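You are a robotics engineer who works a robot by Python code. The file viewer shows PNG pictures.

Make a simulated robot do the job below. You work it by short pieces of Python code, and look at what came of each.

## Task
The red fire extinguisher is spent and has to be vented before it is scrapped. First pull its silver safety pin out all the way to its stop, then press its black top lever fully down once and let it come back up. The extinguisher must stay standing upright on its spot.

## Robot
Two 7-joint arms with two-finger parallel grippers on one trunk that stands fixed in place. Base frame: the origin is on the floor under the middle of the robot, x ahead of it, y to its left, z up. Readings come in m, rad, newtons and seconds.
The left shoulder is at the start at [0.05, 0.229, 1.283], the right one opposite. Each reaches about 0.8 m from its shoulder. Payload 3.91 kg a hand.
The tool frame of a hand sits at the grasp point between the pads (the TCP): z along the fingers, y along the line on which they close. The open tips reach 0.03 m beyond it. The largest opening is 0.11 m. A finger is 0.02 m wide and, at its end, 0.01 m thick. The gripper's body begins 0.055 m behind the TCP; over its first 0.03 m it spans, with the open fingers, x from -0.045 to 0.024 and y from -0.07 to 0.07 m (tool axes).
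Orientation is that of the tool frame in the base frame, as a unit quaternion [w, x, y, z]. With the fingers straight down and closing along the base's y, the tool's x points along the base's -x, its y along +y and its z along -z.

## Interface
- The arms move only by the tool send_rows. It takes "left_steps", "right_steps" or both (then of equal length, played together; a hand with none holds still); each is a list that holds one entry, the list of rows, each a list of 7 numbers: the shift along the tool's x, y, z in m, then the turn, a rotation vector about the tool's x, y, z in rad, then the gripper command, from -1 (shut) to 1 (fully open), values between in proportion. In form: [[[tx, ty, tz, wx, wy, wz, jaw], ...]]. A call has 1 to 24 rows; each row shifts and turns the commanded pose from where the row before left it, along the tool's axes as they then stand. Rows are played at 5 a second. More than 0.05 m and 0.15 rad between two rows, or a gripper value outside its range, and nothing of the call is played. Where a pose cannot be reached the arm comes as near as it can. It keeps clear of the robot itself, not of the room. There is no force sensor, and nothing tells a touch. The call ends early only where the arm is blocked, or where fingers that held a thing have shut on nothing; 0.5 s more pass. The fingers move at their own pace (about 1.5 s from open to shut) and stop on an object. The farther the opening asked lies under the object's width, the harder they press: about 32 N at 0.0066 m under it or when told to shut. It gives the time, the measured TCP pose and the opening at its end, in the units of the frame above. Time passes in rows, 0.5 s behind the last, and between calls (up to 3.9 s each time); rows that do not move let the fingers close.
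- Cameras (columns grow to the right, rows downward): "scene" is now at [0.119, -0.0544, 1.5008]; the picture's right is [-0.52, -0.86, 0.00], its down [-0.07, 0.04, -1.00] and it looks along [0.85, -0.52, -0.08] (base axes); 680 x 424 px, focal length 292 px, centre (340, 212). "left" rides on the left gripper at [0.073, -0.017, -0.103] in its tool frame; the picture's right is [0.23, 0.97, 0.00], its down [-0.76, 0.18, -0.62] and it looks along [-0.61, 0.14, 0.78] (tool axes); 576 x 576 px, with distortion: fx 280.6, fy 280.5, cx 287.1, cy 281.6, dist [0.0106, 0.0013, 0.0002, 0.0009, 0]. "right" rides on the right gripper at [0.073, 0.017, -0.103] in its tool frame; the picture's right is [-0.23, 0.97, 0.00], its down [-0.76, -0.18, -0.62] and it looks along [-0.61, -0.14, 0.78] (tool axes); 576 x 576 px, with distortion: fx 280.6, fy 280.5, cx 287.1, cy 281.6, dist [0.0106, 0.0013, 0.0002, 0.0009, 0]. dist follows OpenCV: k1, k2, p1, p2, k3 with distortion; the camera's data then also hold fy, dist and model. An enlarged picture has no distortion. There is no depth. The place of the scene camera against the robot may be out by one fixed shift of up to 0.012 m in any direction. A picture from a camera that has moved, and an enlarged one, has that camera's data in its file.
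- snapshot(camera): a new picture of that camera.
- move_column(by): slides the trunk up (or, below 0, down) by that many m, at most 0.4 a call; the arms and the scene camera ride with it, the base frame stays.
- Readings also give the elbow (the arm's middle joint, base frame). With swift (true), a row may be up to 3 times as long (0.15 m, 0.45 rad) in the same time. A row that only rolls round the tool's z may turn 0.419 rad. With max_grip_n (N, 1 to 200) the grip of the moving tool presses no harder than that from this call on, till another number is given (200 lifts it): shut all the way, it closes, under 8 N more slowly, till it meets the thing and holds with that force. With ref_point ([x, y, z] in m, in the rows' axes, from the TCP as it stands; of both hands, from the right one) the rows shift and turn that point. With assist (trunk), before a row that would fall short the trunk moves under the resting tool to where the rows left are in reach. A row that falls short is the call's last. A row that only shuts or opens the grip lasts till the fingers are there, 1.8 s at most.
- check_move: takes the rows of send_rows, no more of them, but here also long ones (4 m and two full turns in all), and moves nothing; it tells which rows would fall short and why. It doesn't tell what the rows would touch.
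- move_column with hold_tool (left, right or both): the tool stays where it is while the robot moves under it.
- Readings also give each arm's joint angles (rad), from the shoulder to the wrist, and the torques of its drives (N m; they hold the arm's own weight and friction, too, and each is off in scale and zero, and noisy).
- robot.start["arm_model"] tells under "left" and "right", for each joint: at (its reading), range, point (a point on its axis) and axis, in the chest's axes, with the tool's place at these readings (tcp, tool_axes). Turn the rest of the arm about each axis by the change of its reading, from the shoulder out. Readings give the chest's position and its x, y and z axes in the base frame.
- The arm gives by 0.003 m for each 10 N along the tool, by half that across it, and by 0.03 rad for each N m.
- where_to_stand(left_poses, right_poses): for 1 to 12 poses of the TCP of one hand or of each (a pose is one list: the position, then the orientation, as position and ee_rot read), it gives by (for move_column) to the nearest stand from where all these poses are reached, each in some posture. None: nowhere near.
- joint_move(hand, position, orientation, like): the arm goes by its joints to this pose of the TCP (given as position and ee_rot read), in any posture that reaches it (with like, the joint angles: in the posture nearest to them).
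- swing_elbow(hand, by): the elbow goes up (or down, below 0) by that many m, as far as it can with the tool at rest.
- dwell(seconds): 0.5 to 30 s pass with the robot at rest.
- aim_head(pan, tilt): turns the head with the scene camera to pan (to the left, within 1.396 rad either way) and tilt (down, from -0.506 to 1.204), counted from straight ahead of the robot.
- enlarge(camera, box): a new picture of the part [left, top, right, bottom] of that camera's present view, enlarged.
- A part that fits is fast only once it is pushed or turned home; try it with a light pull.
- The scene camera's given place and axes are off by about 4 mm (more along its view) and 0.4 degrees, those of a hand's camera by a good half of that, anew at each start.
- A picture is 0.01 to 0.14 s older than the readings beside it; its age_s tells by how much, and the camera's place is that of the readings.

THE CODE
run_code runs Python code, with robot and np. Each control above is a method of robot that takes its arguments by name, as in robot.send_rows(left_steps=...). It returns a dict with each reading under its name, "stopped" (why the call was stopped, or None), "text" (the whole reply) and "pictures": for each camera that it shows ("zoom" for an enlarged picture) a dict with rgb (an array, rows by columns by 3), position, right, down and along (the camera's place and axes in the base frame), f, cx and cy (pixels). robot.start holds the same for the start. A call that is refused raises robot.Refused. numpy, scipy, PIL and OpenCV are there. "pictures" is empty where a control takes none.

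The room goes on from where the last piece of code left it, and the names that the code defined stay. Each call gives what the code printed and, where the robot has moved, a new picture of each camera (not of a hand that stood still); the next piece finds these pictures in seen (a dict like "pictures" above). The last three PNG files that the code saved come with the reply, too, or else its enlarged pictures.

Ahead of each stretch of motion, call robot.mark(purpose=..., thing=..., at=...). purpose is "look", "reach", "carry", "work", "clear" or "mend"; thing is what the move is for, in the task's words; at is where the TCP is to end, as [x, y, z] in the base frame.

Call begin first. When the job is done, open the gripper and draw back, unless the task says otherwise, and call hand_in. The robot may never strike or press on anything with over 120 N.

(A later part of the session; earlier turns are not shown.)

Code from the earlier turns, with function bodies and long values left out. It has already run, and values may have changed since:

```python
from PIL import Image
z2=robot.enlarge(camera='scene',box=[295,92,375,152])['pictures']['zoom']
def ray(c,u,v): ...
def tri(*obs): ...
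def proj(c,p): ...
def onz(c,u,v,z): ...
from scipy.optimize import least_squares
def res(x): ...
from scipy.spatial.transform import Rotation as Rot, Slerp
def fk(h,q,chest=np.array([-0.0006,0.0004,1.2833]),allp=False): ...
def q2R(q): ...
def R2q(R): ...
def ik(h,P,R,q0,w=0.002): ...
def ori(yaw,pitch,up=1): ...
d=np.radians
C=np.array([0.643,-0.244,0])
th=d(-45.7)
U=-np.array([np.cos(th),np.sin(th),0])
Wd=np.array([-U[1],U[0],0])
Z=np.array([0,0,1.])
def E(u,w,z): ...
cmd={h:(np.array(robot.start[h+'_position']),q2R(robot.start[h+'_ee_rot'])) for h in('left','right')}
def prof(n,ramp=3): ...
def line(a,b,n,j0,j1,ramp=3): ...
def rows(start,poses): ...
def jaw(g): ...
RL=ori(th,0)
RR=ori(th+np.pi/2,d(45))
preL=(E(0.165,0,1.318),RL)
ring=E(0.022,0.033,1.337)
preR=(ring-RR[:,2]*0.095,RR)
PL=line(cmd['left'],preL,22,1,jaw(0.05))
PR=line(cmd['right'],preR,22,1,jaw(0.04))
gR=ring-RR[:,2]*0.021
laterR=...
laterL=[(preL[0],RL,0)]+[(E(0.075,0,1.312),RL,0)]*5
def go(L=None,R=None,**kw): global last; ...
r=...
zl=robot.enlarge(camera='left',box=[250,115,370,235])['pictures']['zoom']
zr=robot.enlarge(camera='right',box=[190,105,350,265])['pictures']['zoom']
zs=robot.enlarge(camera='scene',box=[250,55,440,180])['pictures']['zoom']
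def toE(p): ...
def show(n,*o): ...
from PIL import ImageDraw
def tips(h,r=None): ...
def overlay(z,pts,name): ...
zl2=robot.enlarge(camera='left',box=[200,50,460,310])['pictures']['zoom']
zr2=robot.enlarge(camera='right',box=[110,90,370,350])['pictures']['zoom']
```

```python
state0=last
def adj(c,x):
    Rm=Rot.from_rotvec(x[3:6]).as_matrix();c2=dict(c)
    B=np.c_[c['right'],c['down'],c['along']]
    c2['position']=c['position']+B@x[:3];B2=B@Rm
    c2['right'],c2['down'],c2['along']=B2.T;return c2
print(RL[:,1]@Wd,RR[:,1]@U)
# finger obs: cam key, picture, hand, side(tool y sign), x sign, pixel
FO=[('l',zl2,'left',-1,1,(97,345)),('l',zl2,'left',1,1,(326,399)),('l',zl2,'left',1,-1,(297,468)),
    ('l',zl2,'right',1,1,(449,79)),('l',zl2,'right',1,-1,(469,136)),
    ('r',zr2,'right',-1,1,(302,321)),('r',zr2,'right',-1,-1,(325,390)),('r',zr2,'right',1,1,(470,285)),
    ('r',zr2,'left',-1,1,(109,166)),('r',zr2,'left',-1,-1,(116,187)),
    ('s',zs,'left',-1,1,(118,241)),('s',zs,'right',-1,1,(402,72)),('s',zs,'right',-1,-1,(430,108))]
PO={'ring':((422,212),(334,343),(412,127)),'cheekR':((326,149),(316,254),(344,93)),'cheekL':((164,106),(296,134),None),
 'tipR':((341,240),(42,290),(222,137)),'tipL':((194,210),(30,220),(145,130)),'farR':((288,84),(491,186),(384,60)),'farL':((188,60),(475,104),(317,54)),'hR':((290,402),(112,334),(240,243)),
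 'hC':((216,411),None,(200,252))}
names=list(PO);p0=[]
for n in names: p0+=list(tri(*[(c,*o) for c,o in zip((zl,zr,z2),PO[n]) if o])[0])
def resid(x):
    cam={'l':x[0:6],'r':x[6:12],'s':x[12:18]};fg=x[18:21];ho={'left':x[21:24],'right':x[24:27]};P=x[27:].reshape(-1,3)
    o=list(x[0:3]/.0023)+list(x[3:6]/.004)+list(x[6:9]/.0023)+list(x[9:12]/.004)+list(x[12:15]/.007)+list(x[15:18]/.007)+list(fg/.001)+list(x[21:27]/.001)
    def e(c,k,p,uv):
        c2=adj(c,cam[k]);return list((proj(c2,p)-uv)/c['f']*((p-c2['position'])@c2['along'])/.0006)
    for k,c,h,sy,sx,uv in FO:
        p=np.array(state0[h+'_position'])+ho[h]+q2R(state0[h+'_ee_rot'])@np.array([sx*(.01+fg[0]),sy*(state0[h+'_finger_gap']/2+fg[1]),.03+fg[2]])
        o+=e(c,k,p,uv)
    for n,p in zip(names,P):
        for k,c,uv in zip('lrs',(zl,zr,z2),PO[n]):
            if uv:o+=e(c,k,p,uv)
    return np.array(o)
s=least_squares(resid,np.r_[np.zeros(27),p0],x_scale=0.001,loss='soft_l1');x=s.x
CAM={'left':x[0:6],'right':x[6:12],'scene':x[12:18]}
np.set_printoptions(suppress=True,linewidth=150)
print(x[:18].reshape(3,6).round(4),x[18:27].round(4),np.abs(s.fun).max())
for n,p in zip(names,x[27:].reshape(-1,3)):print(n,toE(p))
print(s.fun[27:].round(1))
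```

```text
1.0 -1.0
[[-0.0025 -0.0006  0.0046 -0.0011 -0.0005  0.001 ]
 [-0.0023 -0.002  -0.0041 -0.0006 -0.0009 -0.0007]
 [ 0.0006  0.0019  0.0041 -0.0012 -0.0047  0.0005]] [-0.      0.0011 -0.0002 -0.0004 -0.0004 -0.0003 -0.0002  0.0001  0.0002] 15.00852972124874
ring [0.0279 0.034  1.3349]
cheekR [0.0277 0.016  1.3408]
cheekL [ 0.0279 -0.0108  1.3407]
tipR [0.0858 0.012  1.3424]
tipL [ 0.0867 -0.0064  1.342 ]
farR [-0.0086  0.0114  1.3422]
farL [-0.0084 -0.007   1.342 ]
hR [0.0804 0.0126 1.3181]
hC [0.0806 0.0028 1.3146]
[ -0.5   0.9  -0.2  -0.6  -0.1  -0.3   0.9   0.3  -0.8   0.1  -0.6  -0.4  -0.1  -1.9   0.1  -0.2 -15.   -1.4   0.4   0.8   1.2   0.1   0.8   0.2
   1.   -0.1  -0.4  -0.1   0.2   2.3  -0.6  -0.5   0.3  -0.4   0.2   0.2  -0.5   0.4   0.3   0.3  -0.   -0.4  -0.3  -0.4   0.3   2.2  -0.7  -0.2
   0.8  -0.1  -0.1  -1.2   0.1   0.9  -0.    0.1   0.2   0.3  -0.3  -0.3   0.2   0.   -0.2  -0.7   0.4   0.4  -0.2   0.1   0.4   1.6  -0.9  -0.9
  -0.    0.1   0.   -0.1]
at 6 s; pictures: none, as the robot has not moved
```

```python
del FO[8]
s=least_squares(resid,x,x_scale=0.001,loss='soft_l1');x=s.x
CAM={'left':x[0:6],'right':x[6:12],'scene':x[12:18]}
G={n:toE(p) for n,p in zip(names,x[27:].reshape(-1,3))};print(G)
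for h in cmd: cmd[h]=(np.array(last[h+'_position']),cmd[h][1])
wc=np.mean([G[k][1] for k in('tipR','tipL','hC')])
gL=(E(G['hC'][0]+0.002,wc,G['hC'][2]-0.004),RL)
ring=E(*G['ring']);gR=(ring-RR[:,2]*0.023,RR)
print(toE(gL[0]),toE(gR[0]))
robot.mark(purpose='reach',thing='fire extinguisher carry handle (left hand) and silver safety pin (right hand)',at=[float(v) for v in gR[0]])
r=go(line(cmd['left'],gL,8,jaw(0.05),jaw(0.04),2),line(cmd['right'],gR,8,jaw(0.04),jaw(0.024),2))
def looks(bl=[230,120,430,320],br=[170,130,410,370],bs=[280,75,400,160]):
    global zl,zr,zs
    zl=adj(robot.enlarge(camera='left',box=bl)['pictures']['zoom'],CAM['left'])
    zr=adj(robot.enlarge(camera='right',box=br)['pictures']['zoom'],CAM['right'])
    zs=adj(robot.enlarge(camera='scene',box=bs)['pictures']['zoom'],CAM['scene'])
looks()
```

```text
{'ring': array([0.0278, 0.0341, 1.3348]), 'cheekR': array([0.0276, 0.0162, 1.3408]), 'cheekL': array([ 0.0278, -0.0107,  1.3407]), 'tipR': array([0.0856, 0.012 , 1.3424]), 'tipL': array([ 0.0865, -0.0064,  1.3419]), 'farR': array([-0.0086,  0.0116,  1.3421]), 'farL': array([-0.0084, -0.0069,  1.342 ]), 'hR': array([0.0802, 0.0126, 1.3181]), 'hC': array([0.0806, 0.0029, 1.3146])}
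[0.0826 0.0028 1.3106] [0.0278 0.0504 1.3511]
stopped None
t: 8.5
left_position: [0.5812, -0.1893, 1.31]
left_ee_rot: [0.273, 0.651, -0.274, 0.653]
left_finger_gap: 0.0408
left_joint angles: [2.08, -0.054, -2.149, 1.414, -0.166, -0.557, -0.665]
left_joint torques: [14.64, 3.53, 4.57, -3.56, -0.25, -0.94, -0.09]
left_elbow: [0.3233, 0.1962, 1.423]
right_position: [0.5864, -0.2608, 1.3515]
right_ee_rot: [-0.144, 0.855, 0.35, 0.355]
right_finger_gap: 0.0236
right_joint angles: [-0.59, 2.428, 0.609, 1.351, -0.428, 0.892, -0.651]
right_joint torques: [11.87, 5.83, 4.84, -4.19, 0.4, -0.6, -0.05]
right_elbow: [0.1985, -0.4246, 1.4731]
left joints allow a turn about the tool's z of: [2.967, -4.363]
right joints allow a turn about the tool's z of: [3.84, -2.618]
trunk travel left (down, up): [-0.503, 0.0]
chest position: [0.0002, 0.0003, 1.2822]
chest axes: [[1.0, 0.0, 0.0001], [0.0, 1.0, 0.0], [-0.0001, 0.0, 1.0]]
head pan, tilt: [-0.4, 0.55]
left err [-0.0021 -0.0024 -0.0006] [ 0.0002 -0.0032  0.0032]
right err [-0.0011 -0.0015  0.0004] [-0.0011 -0.0021  0.003 ]
at 9 s; pictures: scene, right, left, 023_zoom.png, 024_zoom.png, 025_zoom.png
```

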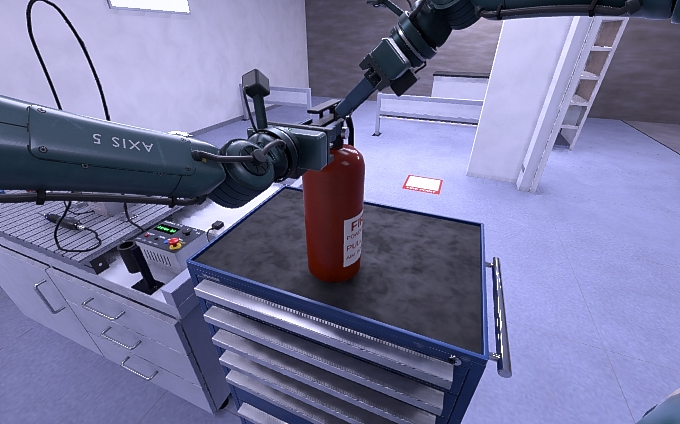

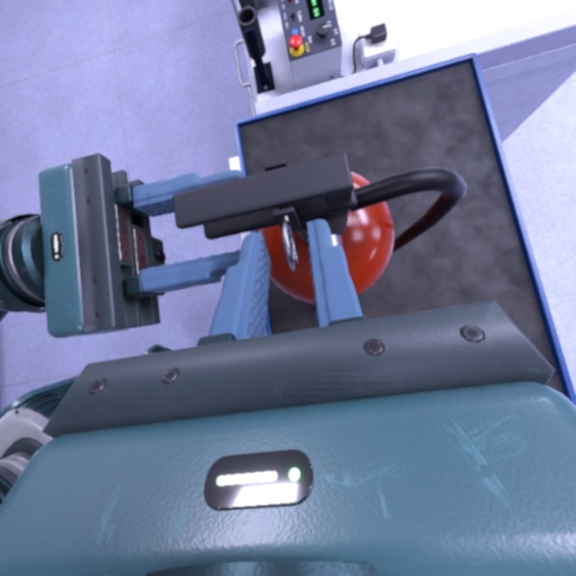

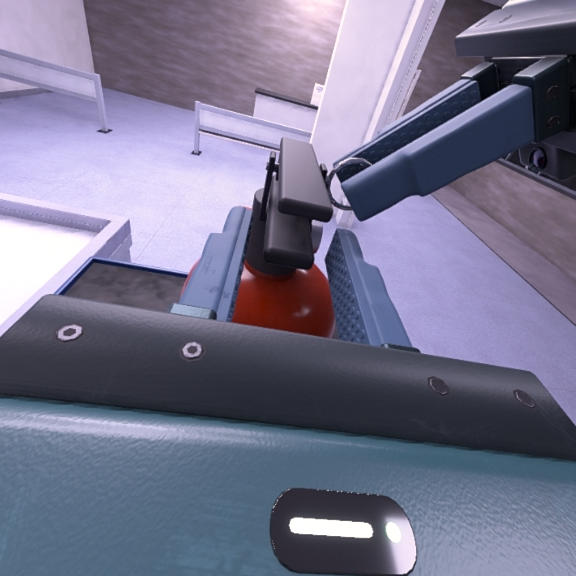

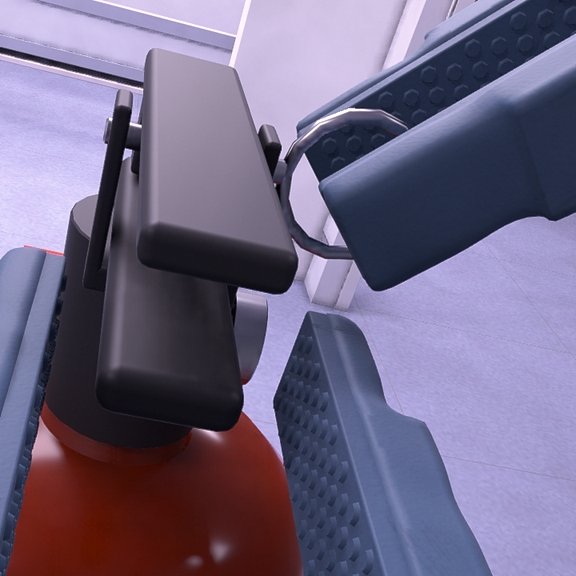

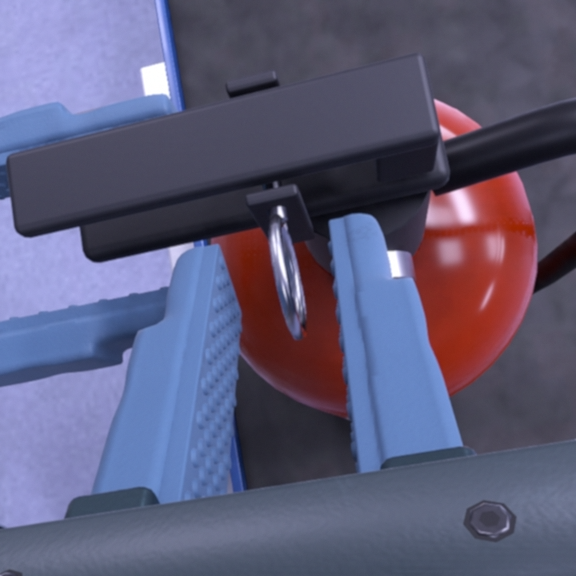

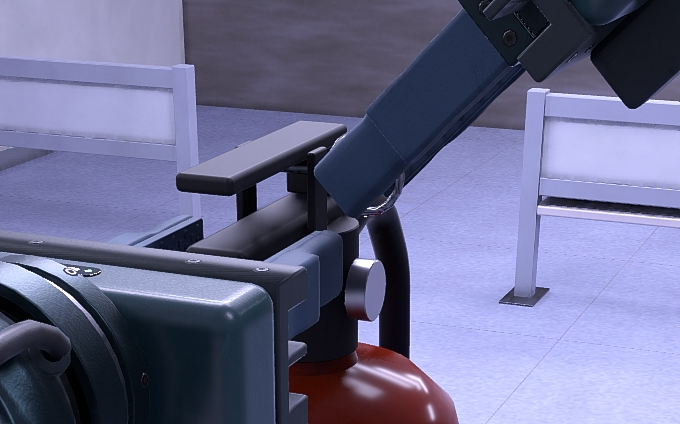

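```python
def onu(c,u,v,uu):
    o,dd=ray(c,u,v);return o+dd*(uu-(o-C)@U)/(dd@U)
def intool(h,p): return (q2R(last[h+'_ee_rot']).T@(p-np.array(last[h+'_position']))).round(4)
for n in G: print(n,proj(zl,E(*G[n])).round(),proj(zr,E(*G[n])).round(),proj(zs,E(*G[n])).round())
print('handle tip in left tool',intool('left',onu(zl,170,399,0.0806)),'lever tip',intool('left',onu(zl,217,260,0.0865)))
p=onz(zr,287,275,1.3348);print('ring in right tool',intool('right',p))
print(toE(last['left_position']),toE(last['right_position']))
# finger corners
for uv in((308,313),(274,402),(68,256)): print(intool('left',onu(zl,*uv,toE(last['left_position'])[0]-0.03)))
for uv in((219,245),(328,220)): print(intool('right',onz(zr,*uv,last['right_position'][2]-0.0141)))
```

```text
ring [348. 190.] [293. 277.] [365. 171.]
cheekR [267. 137.] [277. 192.] [317. 149.]
cheekL [123. 103.] [257.  78.] [247. 143.]
tipR [286. 257.] [ 26. 226.] [231. 179.]
tipL [141. 232.] [ 14. 152.] [178. 176.]
farR [232.  75.] [440. 133.] [346. 125.]
farL [148.  54.] [423.  51.] [299. 121.]
hR [234. 393.] [ 94. 251.] [243. 252.]
hC [165. 401.] [ 94. 220.] [216. 260.]
handle tip in left tool [ 0.0051 -0.0025  0.0017] lever tip [ 0.0305 -0.0026 -0.0041]
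ring in right tool [ 0.0016 -0.0015  0.0252]
[0.0823 0.006  1.31  ] [0.0275 0.0522 1.3515]
[0.0099 0.0217 0.03  ]
[-0.0095  0.0217  0.0299]
[ 0.011  -0.0213  0.0301]
[ 0.0099 -0.0151  0.0299]
[0.0102 0.0098 0.0302]
at 9 s; pictures: none, as the robot has not moved
```

```python
tL=(cmd['left'][0]-Wd*0.0027,RL);tR=(cmd['right'][0]+RR[:,1]*0.0008+RR[:,2]*0.001,RR)
L=[(*tL,jaw(0.03)),(*tL,jaw(0.02))]+[(*tL,-1)]*4
R=[(*tR,jaw(0.024)),(*tR,jaw(0.024)),(*tR,jaw(0.013))]+[(*tR,-1)]*3
r=go(L,R);looks()
```

```text
stopped None
t: 10.5
left_position: [0.5848, -0.1878, 1.3099]
left_ee_rot: [0.273, 0.652, -0.273, 0.653]
left_finger_gap: 0.0219
left_joint angles: [2.079, -0.052, -2.15, 1.41, -0.164, -0.557, -0.667]
left_joint torques: [14.38, 3.49, 4.6, -4.05, -0.47, -0.81, -0.07]
left_elbow: [0.3236, 0.1972, 1.4235]
right_position: [0.5876, -0.2601, 1.3511]
right_ee_rot: [-0.145, 0.855, 0.35, 0.355]
right_finger_gap: 0.0032
right_joint angles: [-0.597, 2.429, 0.613, 1.344, -0.426, 0.894, -0.656]
right_joint torques: [11.91, 5.22, 4.74, -4.28, 0.34, -0.66, -0.02]
right_elbow: [0.2008, -0.4248, 1.4728]
left joints allow a turn about the tool's z of: [2.967, -4.363]
right joints allow a turn about the tool's z of: [3.84, -2.618]
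trunk travel left (down, up): [-0.503, 0.0]
chest position: [-0.0, 0.0002, 1.2822]
chest axes: [[1.0, 0.0, 0.0003], [0.0, 1.0, 0.0001], [-0.0003, -0.0001, 1.0]]
head pan, tilt: [-0.4, 0.55]
left err [-0.0004 -0.0028 -0.0007] [-0.0005 -0.0013  0.0051]
right err [-0.001  -0.0007  0.0007] [ 0.0006 -0.0014  0.0037]
at 11 s; pictures: scene, right, left, 028_zoom.png, 029_zoom.png, 030_zoom.png
```

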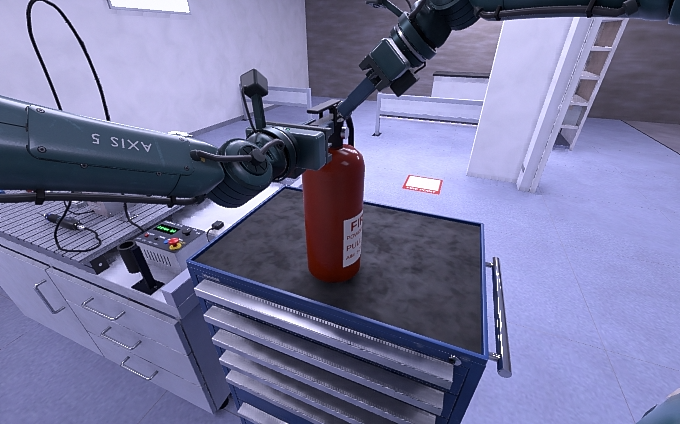

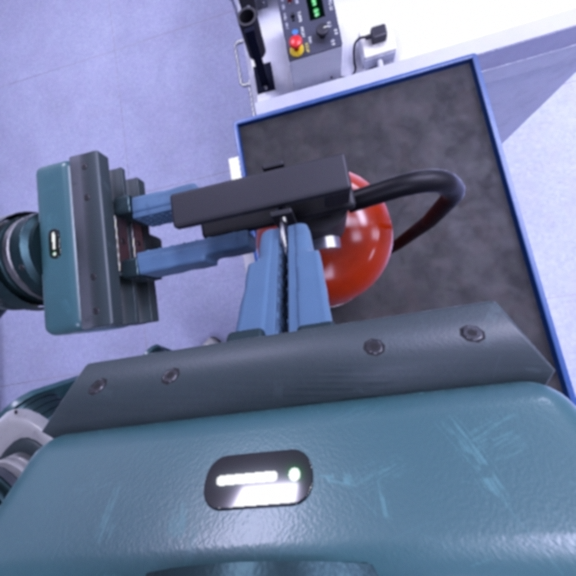

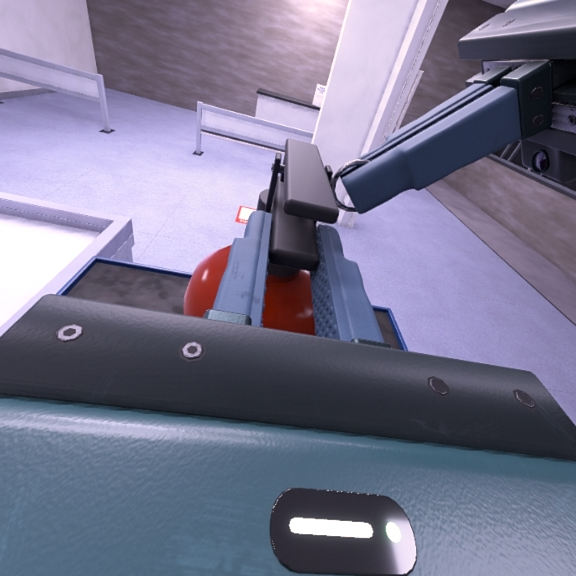

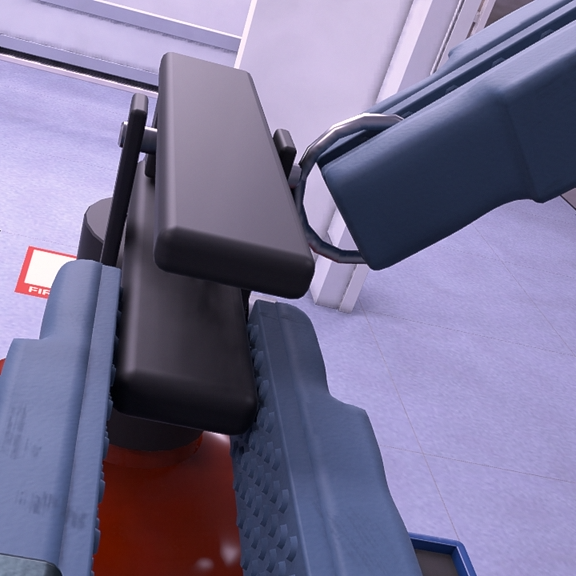

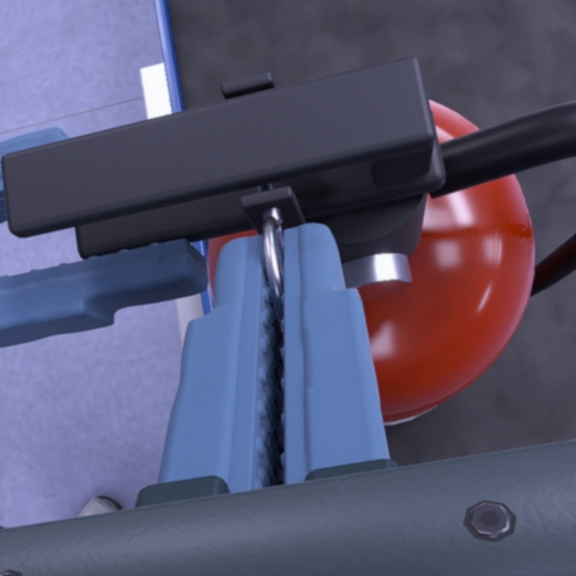

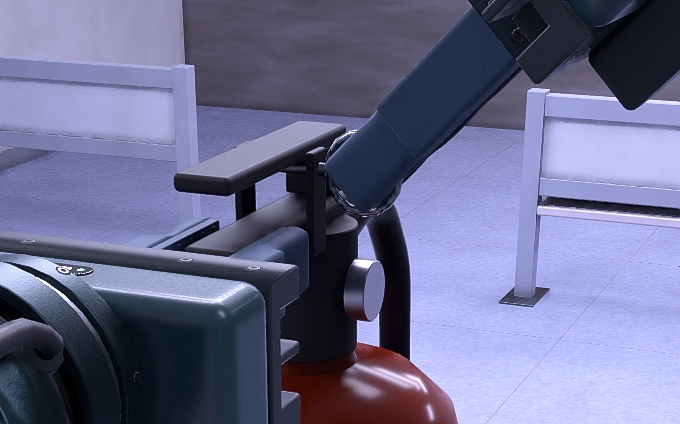

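```python
grip0=last;zl0,zr0,zs0=zl,zr,zs
def jac(h,q):
    J=np.zeros((6,7));p,R=fk(h,q)
    for i in range(7):
        q2=np.array(q,float);q2[i]+=1e-5;p2,R2=fk(h,q2);J[:3,i]=(p2-p)/1e-5;J[3:,i]=Rot.from_matrix(R2@R.T).as_rotvec()/1e-5
    return J
def force(h,a,b):
    J=jac(h,b[h+'_joint angles']);dt=np.array(b[h+'_joint torques'])-np.array(a[h+'_joint torques'])
    F=np.linalg.lstsq(J[:3].T,dt,rcond=None)[0];return np.array([F@U,F@Wd,F[2]]).round(1)
def pull(dist,n):
    t=(cmd['right'][0]+Wd*dist,RR)
    robot.mark(purpose='work',thing='silver safety pin',at=[float(v) for v in t[0]])
    go(R=line(cmd['right'],t,n,-1,-1,1))
    print('moved',toE(last['right_position'])-toE(grip0['right_position']),toE(last['left_position'])-toE(grip0['left_position']))
    print('F',force('right',grip0,last),force('left',grip0,last))
    looks(bl=[230,90,470,330],br=[150,70,410,330])
pull(0.03,7)
```

```text
stopped None
t: 12.3
left_position: [0.5848, -0.1878, 1.3099]
left_ee_rot: [0.273, 0.652, -0.274, 0.652]
left_finger_gap: 0.0219
left_joint angles: [2.079, -0.052, -2.15, 1.41, -0.164, -0.557, -0.667]
left_joint torques: [14.33, 3.79, 3.54, -4.33, 0.0, -0.99, -0.12]
left_elbow: [0.3236, 0.1972, 1.4235]
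right_position: [0.5682, -0.2804, 1.3517]
right_ee_rot: [-0.144, 0.855, 0.349, 0.356]
right_finger_gap: 0.0032
right_joint angles: [-0.524, 2.358, 0.572, 1.415, -0.456, 0.906, -0.658]
right_joint torques: [12.31, 4.82, 4.1, -3.9, 0.14, -0.01, -0.06]
right_elbow: [0.178, -0.4394, 1.4718]
right joints allow a turn about the tool's z of: [3.84, -2.618]
trunk travel left (down, up): [-0.503, 0.0]
chest position: [0.0004, 0.0004, 1.2822]
chest axes: [[1.0, 0.0, -0.0001], [0.0, 1.0, -0.0001], [0.0001, 0.0001, 1.0]]
head pan, tilt: [-0.4, 0.55]
left err [-0.0004 -0.0028 -0.0007] [ 0.0013 -0.0005  0.0032]
right err [ 0.0011 -0.0001  0.0013] [ 0.0003 -0.0036  0.001 ]
moved [-0.001   0.0281  0.0006] [0. 0. 0.]
F [ 1.7  4.1 -0.1] [-0.7 -1.3 -0.7]
at 12 s; pictures: scene, right, 033_zoom.png, 034_zoom.png, 035_zoom.png
```

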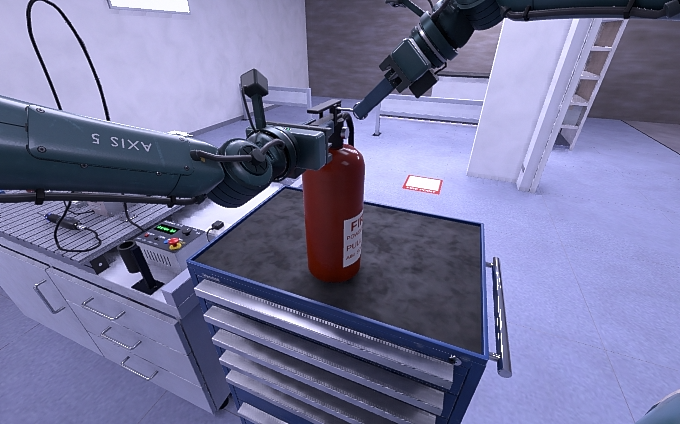

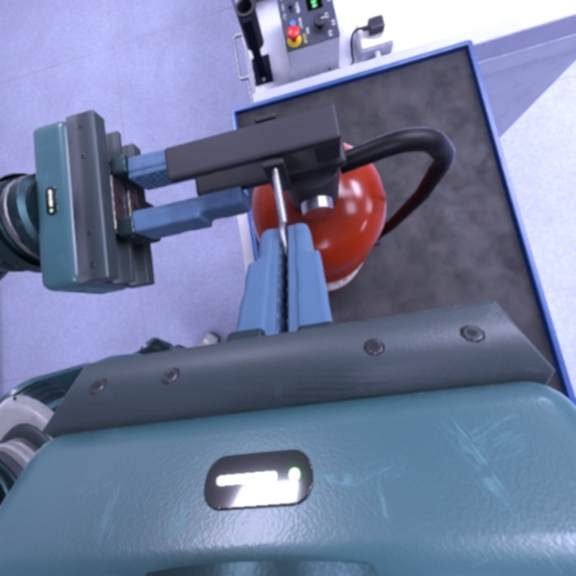

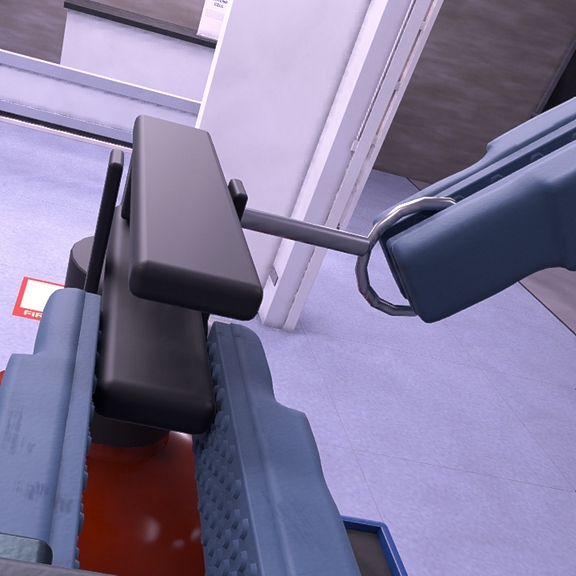

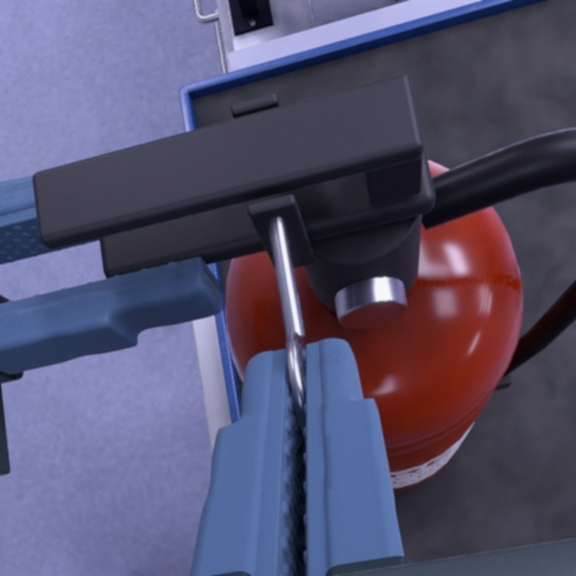

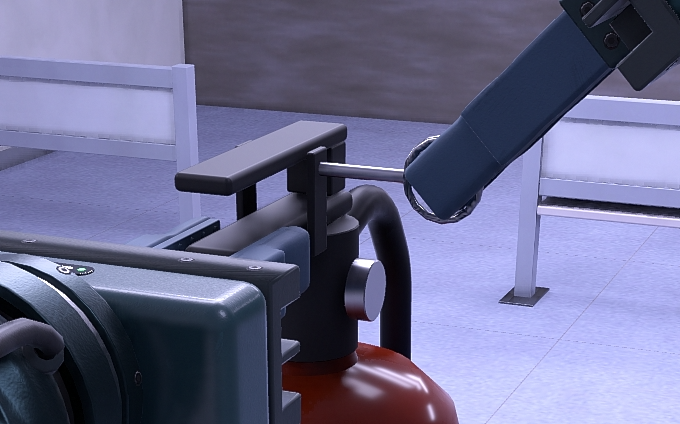

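```python
pull(0.008,3)
```

```text
stopped None
t: 13.2
left_position: [0.5832, -0.1901, 1.3112]
left_ee_rot: [0.274, 0.648, -0.281, 0.653]
left_finger_gap: 0.0219
left_joint angles: [2.077, -0.051, -2.143, 1.412, -0.183, -0.55, -0.667]
left_joint torques: [12.53, 7.35, 1.93, -5.61, 0.61, -1.32, 0.2]
left_elbow: [0.3223, 0.1963, 1.4244]
right_position: [0.5656, -0.2821, 1.3504]
right_ee_rot: [-0.146, 0.853, 0.347, 0.361]
right_finger_gap: 0.0032
right_joint angles: [-0.506, 2.339, 0.564, 1.44, -0.463, 0.894, -0.654]
right_joint torques: [12.3, 3.54, 2.79, -4.26, -0.56, 0.96, -0.1]
right_elbow: [0.1735, -0.4446, 1.4664]
right joints allow a turn about the tool's z of: [3.84, -2.618]
trunk travel left (down, up): [-0.503, 0.0]
chest position: [-0.0007, 0.0011, 1.2834]
chest axes: [[1.0, 0.0, -0.0005], [0.0, 1.0, -0.0005], [0.0005, 0.0005, 1.0]]
head pan, tilt: [-0.4, 0.55]
left err [-0.002  -0.0051  0.0006] [ 0.0064 -0.0104 -0.0088]
right err [0.0042 0.0038 0.    ] [ 0.0092 -0.0116 -0.0011]
moved [-0.0004  0.0311 -0.0007] [-0.0006  0.0028  0.0013]
F [ 1.7 10.3 -0.6] [ 0.1 -7.1 -2.7]
at 13 s; pictures: scene, right, left, 038_zoom.png, 039_zoom.png, 040_zoom.png
```

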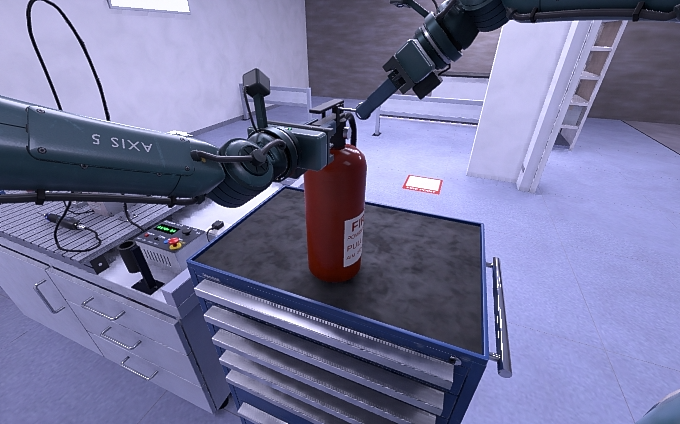

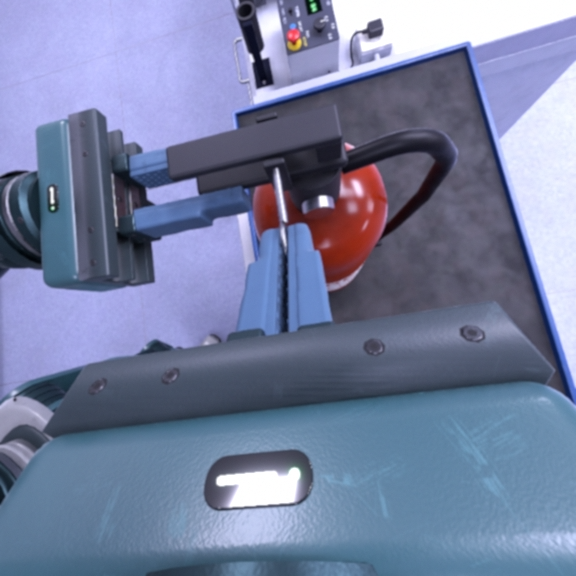

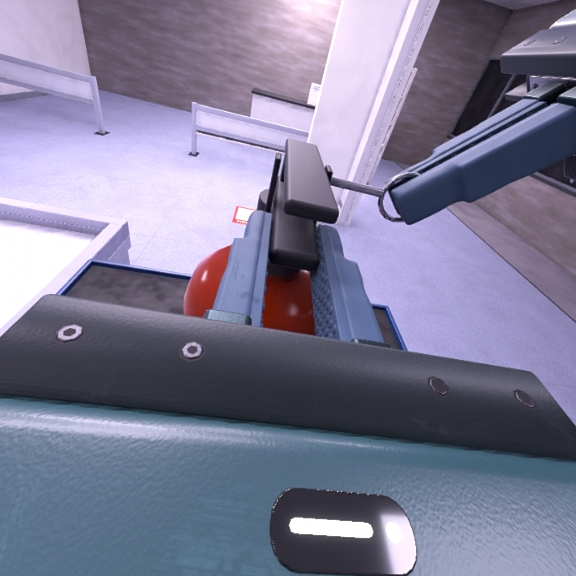

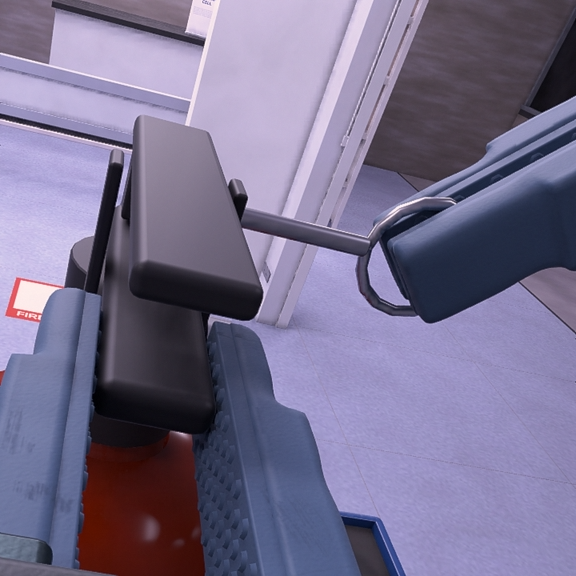

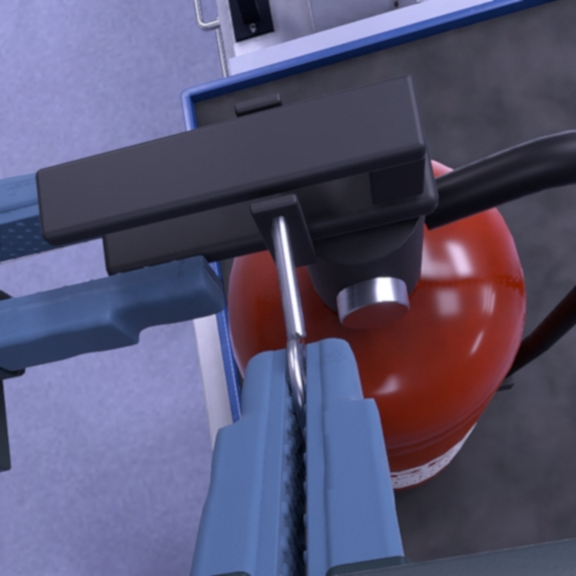

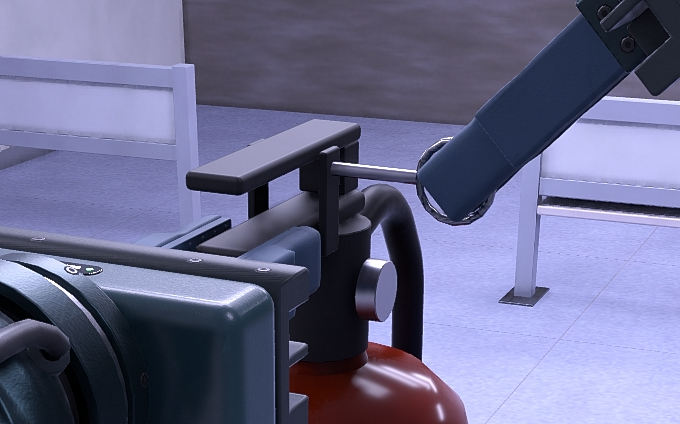

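```python
a=intool('left',onu(zl,371,247,0.0278));b=intool('left',onu(zl,243,219,0.0278));print('exposed shaft',a-b)
z8=adj(robot.enlarge(camera='scene',box=[318,92,378,130])['pictures']['zoom'],CAM['scene'])
z9=adj(robot.enlarge(camera='right',box=[235,130,335,230])['pictures']['zoom'],CAM['right'])
print('start: tip',toE(onu(zl0,123,134,0.0278)),'ring joint',toE(onu(zl0,300,178,0.0278)))
print('now: cheek',toE(onu(zl,243,219,0.0278)),'ring joint',toE(onu(zl,369,247,0.0278)))
RP=ori(th+np.pi/2,d(60))
low=np.array([-0.009,0,0.0295])   # lowest fingertip edge in the tool frame
def pressPose(z): return (E(0.072,0.003,z)-RP@low,RP)
p0=cmd['right'][0]-Wd*0.006
r=robot.check_move(right_steps=rows(cmd['right'],[(p0,RR,-1),(p0+Z*0.04,RR,-1),(*pressPose(1.36),-1),(*pressPose(1.315),-1)]));print(r['text'])
```

```text
exposed shaft [0.0005 0.031  0.0002]
start: tip [ 0.0278 -0.0138  1.3349] ring joint [0.0278 0.0201 1.3346]
now: cheek [0.0278 0.0224 1.3342] ring joint [0.0278 0.0529 1.3342]
every row is in reach
at 13 s; pictures: scene, 042_zoom.png, 043_zoom.png
```

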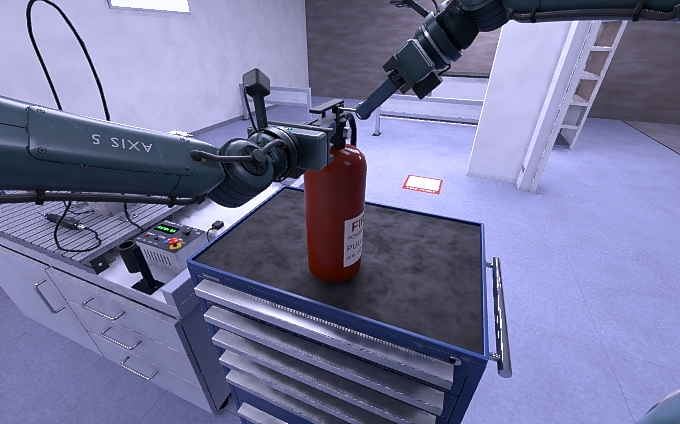

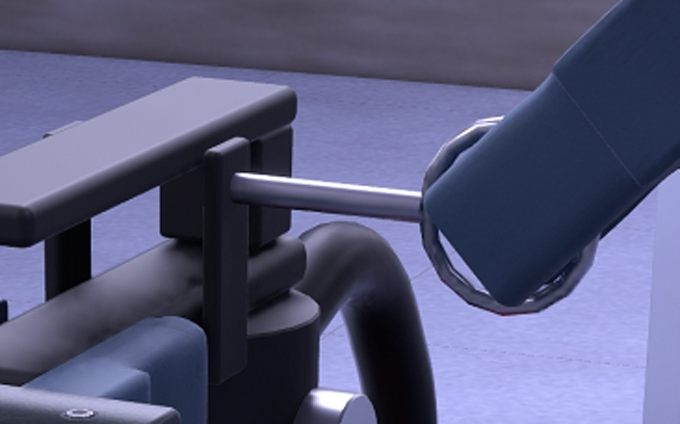

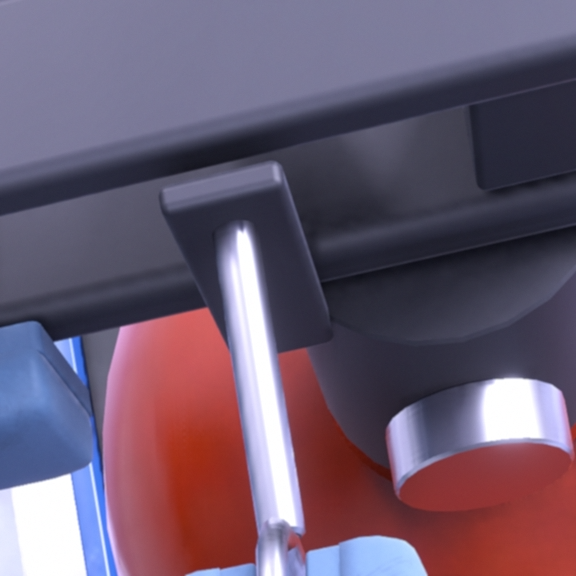

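```python
robot.mark(purpose='clear',thing='silver safety pin',at=[float(v) for v in p0])
go(R=[(p0+Wd*0.003,RR,-1),(p0,RR,-1),(p0,RR,jaw(0.02))])
assert last['right_finger_gap']>0.016
tgt=pressPose(1.349)
a0=p0+RR@low;a3=tgt[0]+RP@low
a1=a0+Z*0.055;a2=a3+Z*0.028
rv=Rot.from_matrix(RR.T@RP).as_rotvec();P=[]
ss=np.linspace(0,1,200);B=np.array([(1-s)**3*a0+3*s*(1-s)**2*a1+3*s*s*(1-s)*a2+s**3*a3 for s in ss]);al=np.r_[0,np.cumsum(np.linalg.norm(np.diff(B,axis=0),axis=1))];al/=al[-1]
for s in prof(9,1):
    b=np.array([np.interp(s,al,B[:,i]) for i in range(3)]);Rm=RR@Rot.from_rotvec(rv*s).as_matrix()
    j=jaw(0.02) if s<0.6 else -1
    P.append((b-Rm@low,Rm,j));print(toE(b),round(j,2))
robot.mark(purpose='reach',thing='black top lever',at=[float(v) for v in tgt[0]])
go(R=P);looks(bl=[210,60,470,320],br=[150,70,410,330],bs=[290,85,380,145])
```

```text
stopped None
t: 14.1
left_position: [0.5857, -0.1879, 1.3095]
left_ee_rot: [0.276, 0.65, -0.276, 0.652]
left_finger_gap: 0.0219
left_joint angles: [2.072, -0.045, -2.143, 1.407, -0.183, -0.545, -0.661]
left_joint torques: [14.27, 2.8, 4.42, -3.28, -0.26, -0.9, -0.11]
left_elbow: [0.3256, 0.1989, 1.4178]
right_position: [0.5652, -0.2838, 1.3506]
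right_ee_rot: [-0.144, 0.855, 0.349, 0.355]
right_finger_gap: 0.0205
right_joint angles: [-0.513, 2.349, 0.565, 1.426, -0.461, 0.904, -0.654]
right_joint torques: [11.37, 6.52, 5.0, -4.16, 0.39, -0.45, -0.08]
right_elbow: [0.1741, -0.442, 1.4724]
right joints allow a turn about the tool's z of: [3.84, -2.618]
trunk travel left (down, up): [-0.503, 0.0]
chest position: [-0.001, 0.0006, 1.2834]
chest axes: [[1.0, 0.0, -0.0002], [0.0, 1.0, 0.0], [0.0002, 0.0, 1.0]]
head pan, tilt: [-0.4, 0.55]
left err [ 0.0005 -0.0029 -0.0011] [-0.0011 -0.0026 -0.0044]
right err [-0.0005 -0.0021  0.0002] [-0.0004 -0.0018  0.0013]
[0.0273 0.0668 1.3302] -0.64
[0.0296 0.0635 1.3437] -0.64
[0.0344 0.0566 1.355 ] -0.64
[0.0411 0.047  1.3628] -0.64
[0.0489 0.036  1.367 ] -0.64
[0.057  0.0244 1.3677] -1
[0.0648 0.0132 1.3646] -1
[0.071  0.0044 1.3558] -1
[0.072 0.003 1.349] -1
stopped None
t: 16.2
left_position: [0.5856, -0.1879, 1.3095]
left_ee_rot: [0.276, 0.65, -0.276, 0.652]
left_finger_gap: 0.0219
left_joint angles: [2.072, -0.047, -2.143, 1.407, -0.182, -0.548, -0.661]
left_joint torques: [13.86, 2.55, 4.71, -3.21, -0.43, -0.64, -0.14]
left_elbow: [0.3268, 0.1992, 1.4217]
right_position: [0.5844, -0.1999, 1.3789]
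right_ee_rot: [-0.098, 0.895, 0.364, 0.238]
right_finger_gap: 0.0
right_joint angles: [-0.826, 2.559, 1.114, 1.136, -0.866, 1.319, -0.293]
right_joint torques: [14.29, 2.23, 4.45, -2.94, 0.22, -0.52, -0.02]
right_elbow: [0.2559, -0.3861, 1.4586]
right joints allow a turn about the tool's z of: [3.316, -2.793]
trunk travel left (down, up): [-0.503, 0.0]
chest position: [0.0007, -0.0001, 1.2836]
chest axes: [[1.0, 0.0, -0.0003], [0.0, 1.0, 0.0], [0.0003, 0.0, 1.0]]
head pan, tilt: [-0.4, 0.55]
left err [ 0.0004 -0.0029 -0.0011] [-0.0011 -0.0026 -0.0044]
right err [-0.0012 -0.0005 -0.0001] [-0.0005  0.0036 -0.0001]
at 16 s; pictures: scene, right, left, 048_zoom.png, 049_zoom.png, 050_zoom.png
```

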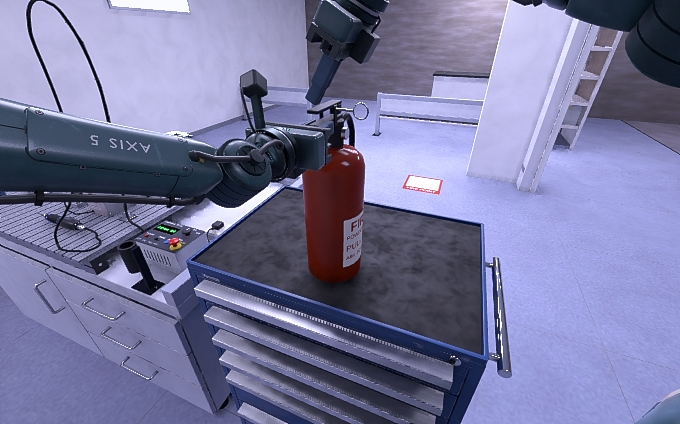

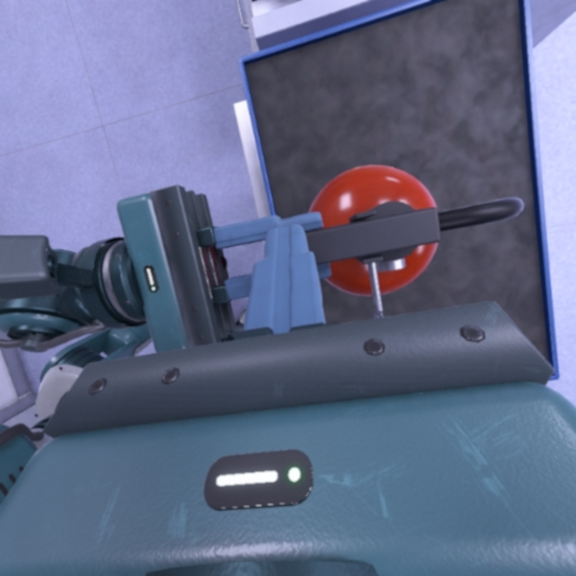

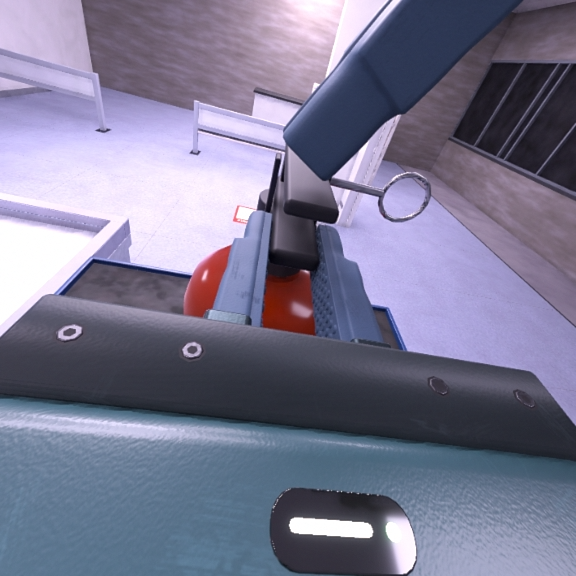

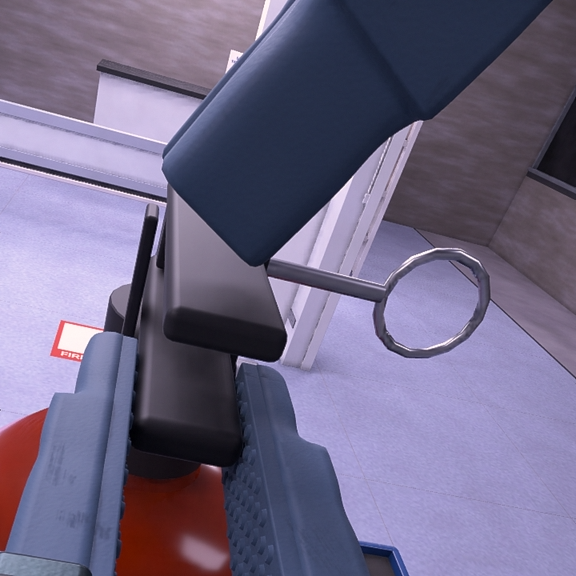

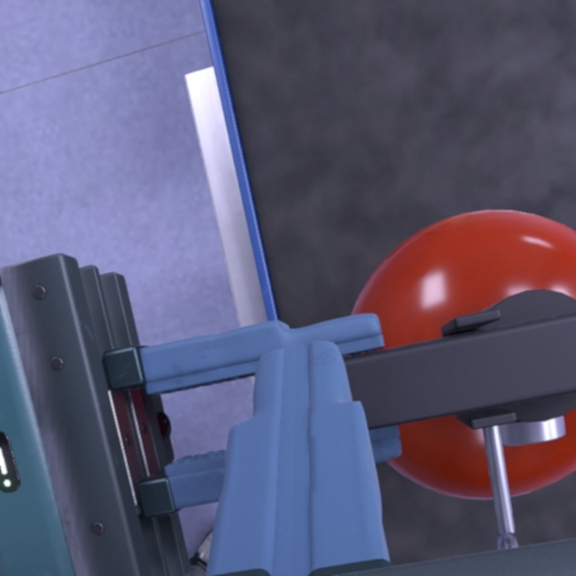

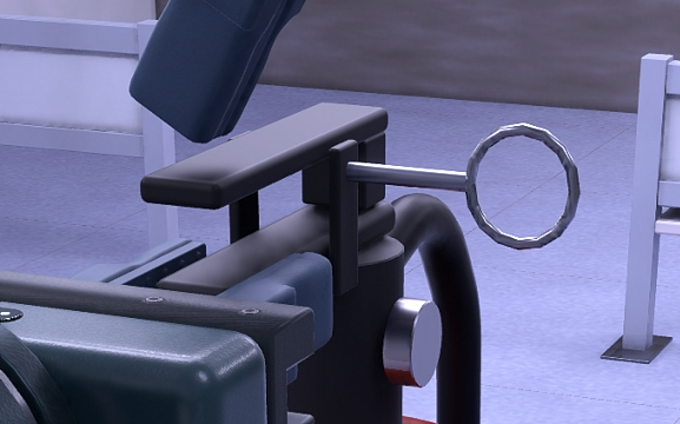

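```python
ft=toE(tri((zl,253,266),(zs,199,144))[0]);lt=toE(tri((zl,224,334),(zs,180,194))[0]);print(ft,lt)
dw=float(np.clip(lt[1]-ft[1]-0.001,-0.005,0.005));print(dw)
hov=last;zlh,zsh=zl,zs
def press(dz,n,side=0):
    a=cmd['right'][0];t=a-Z*dz+Wd*side
    robot.mark(purpose='work',thing='black top lever',at=[float(v) for v in t])
    go(R=[(a-Z*dz*s+Wd*side*min(1,s*4),RP,-1) for s in prof(n,1)])
    print('moved',toE(last['right_position'])-toE(hov['right_position']),toE(last['left_position'])-toE(hov['left_position']))
    print('F',force('right',hov,last),force('left',hov,last))
    looks(bl=[210,60,470,320],br=[200,120,460,380],bs=[290,85,380,145])
press(0.022,6,dw)
```

```text
[0.0806 0.0044 1.3496] [0.0863 0.0019 1.3398]
-0.0035000000000000005
stopped None
t: 17.6
left_position: [0.5855, -0.1879, 1.3095]
left_ee_rot: [0.275, 0.651, -0.275, 0.652]
left_finger_gap: 0.0219
left_joint angles: [2.068, -0.049, -2.145, 1.403, -0.182, -0.546, -0.661]
left_joint torques: [14.54, 2.5, 5.04, -2.95, -0.41, -0.68, -0.12]
left_elbow: [0.3228, 0.194, 1.4191]
right_position: [0.5853, -0.1967, 1.3654]
right_ee_rot: [-0.099, 0.892, 0.365, 0.247]
right_finger_gap: 0.0
right_joint angles: [-0.834, 2.541, 1.1, 1.185, -0.874, 1.264, -0.283]
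right_joint torques: [6.76, 1.94, 0.72, -0.76, -0.42, 0.73, -0.02]
right_elbow: [0.2538, -0.3891, 1.4545]
right joints allow a turn about the tool's z of: [3.316, -2.793]
trunk travel left (down, up): [-0.503, 0.0]
chest position: [-0.0006, -0.0001, 1.285]
chest axes: [[1.0, 0.0, 0.0006], [0.0, 1.0, -0.0003], [-0.0006, 0.0003, 1.0]]
head pan, tilt: [-0.4, 0.55]
left err [ 0.0003 -0.0029 -0.0011] [-0.0005 -0.0013 -0.0012]
right err [-0.0028  0.0003  0.0084] [ 0.008  -0.0134  0.0026]
moved [ 0.0017 -0.0028 -0.0135] [0.0001 0.0001 0.    ]
F [ -1.3  -0.5 -13. ] [2.4 0.6 0.9]
at 18 s; pictures: scene, right, left, 053_zoom.png, 054_zoom.png, 055_zoom.png
```

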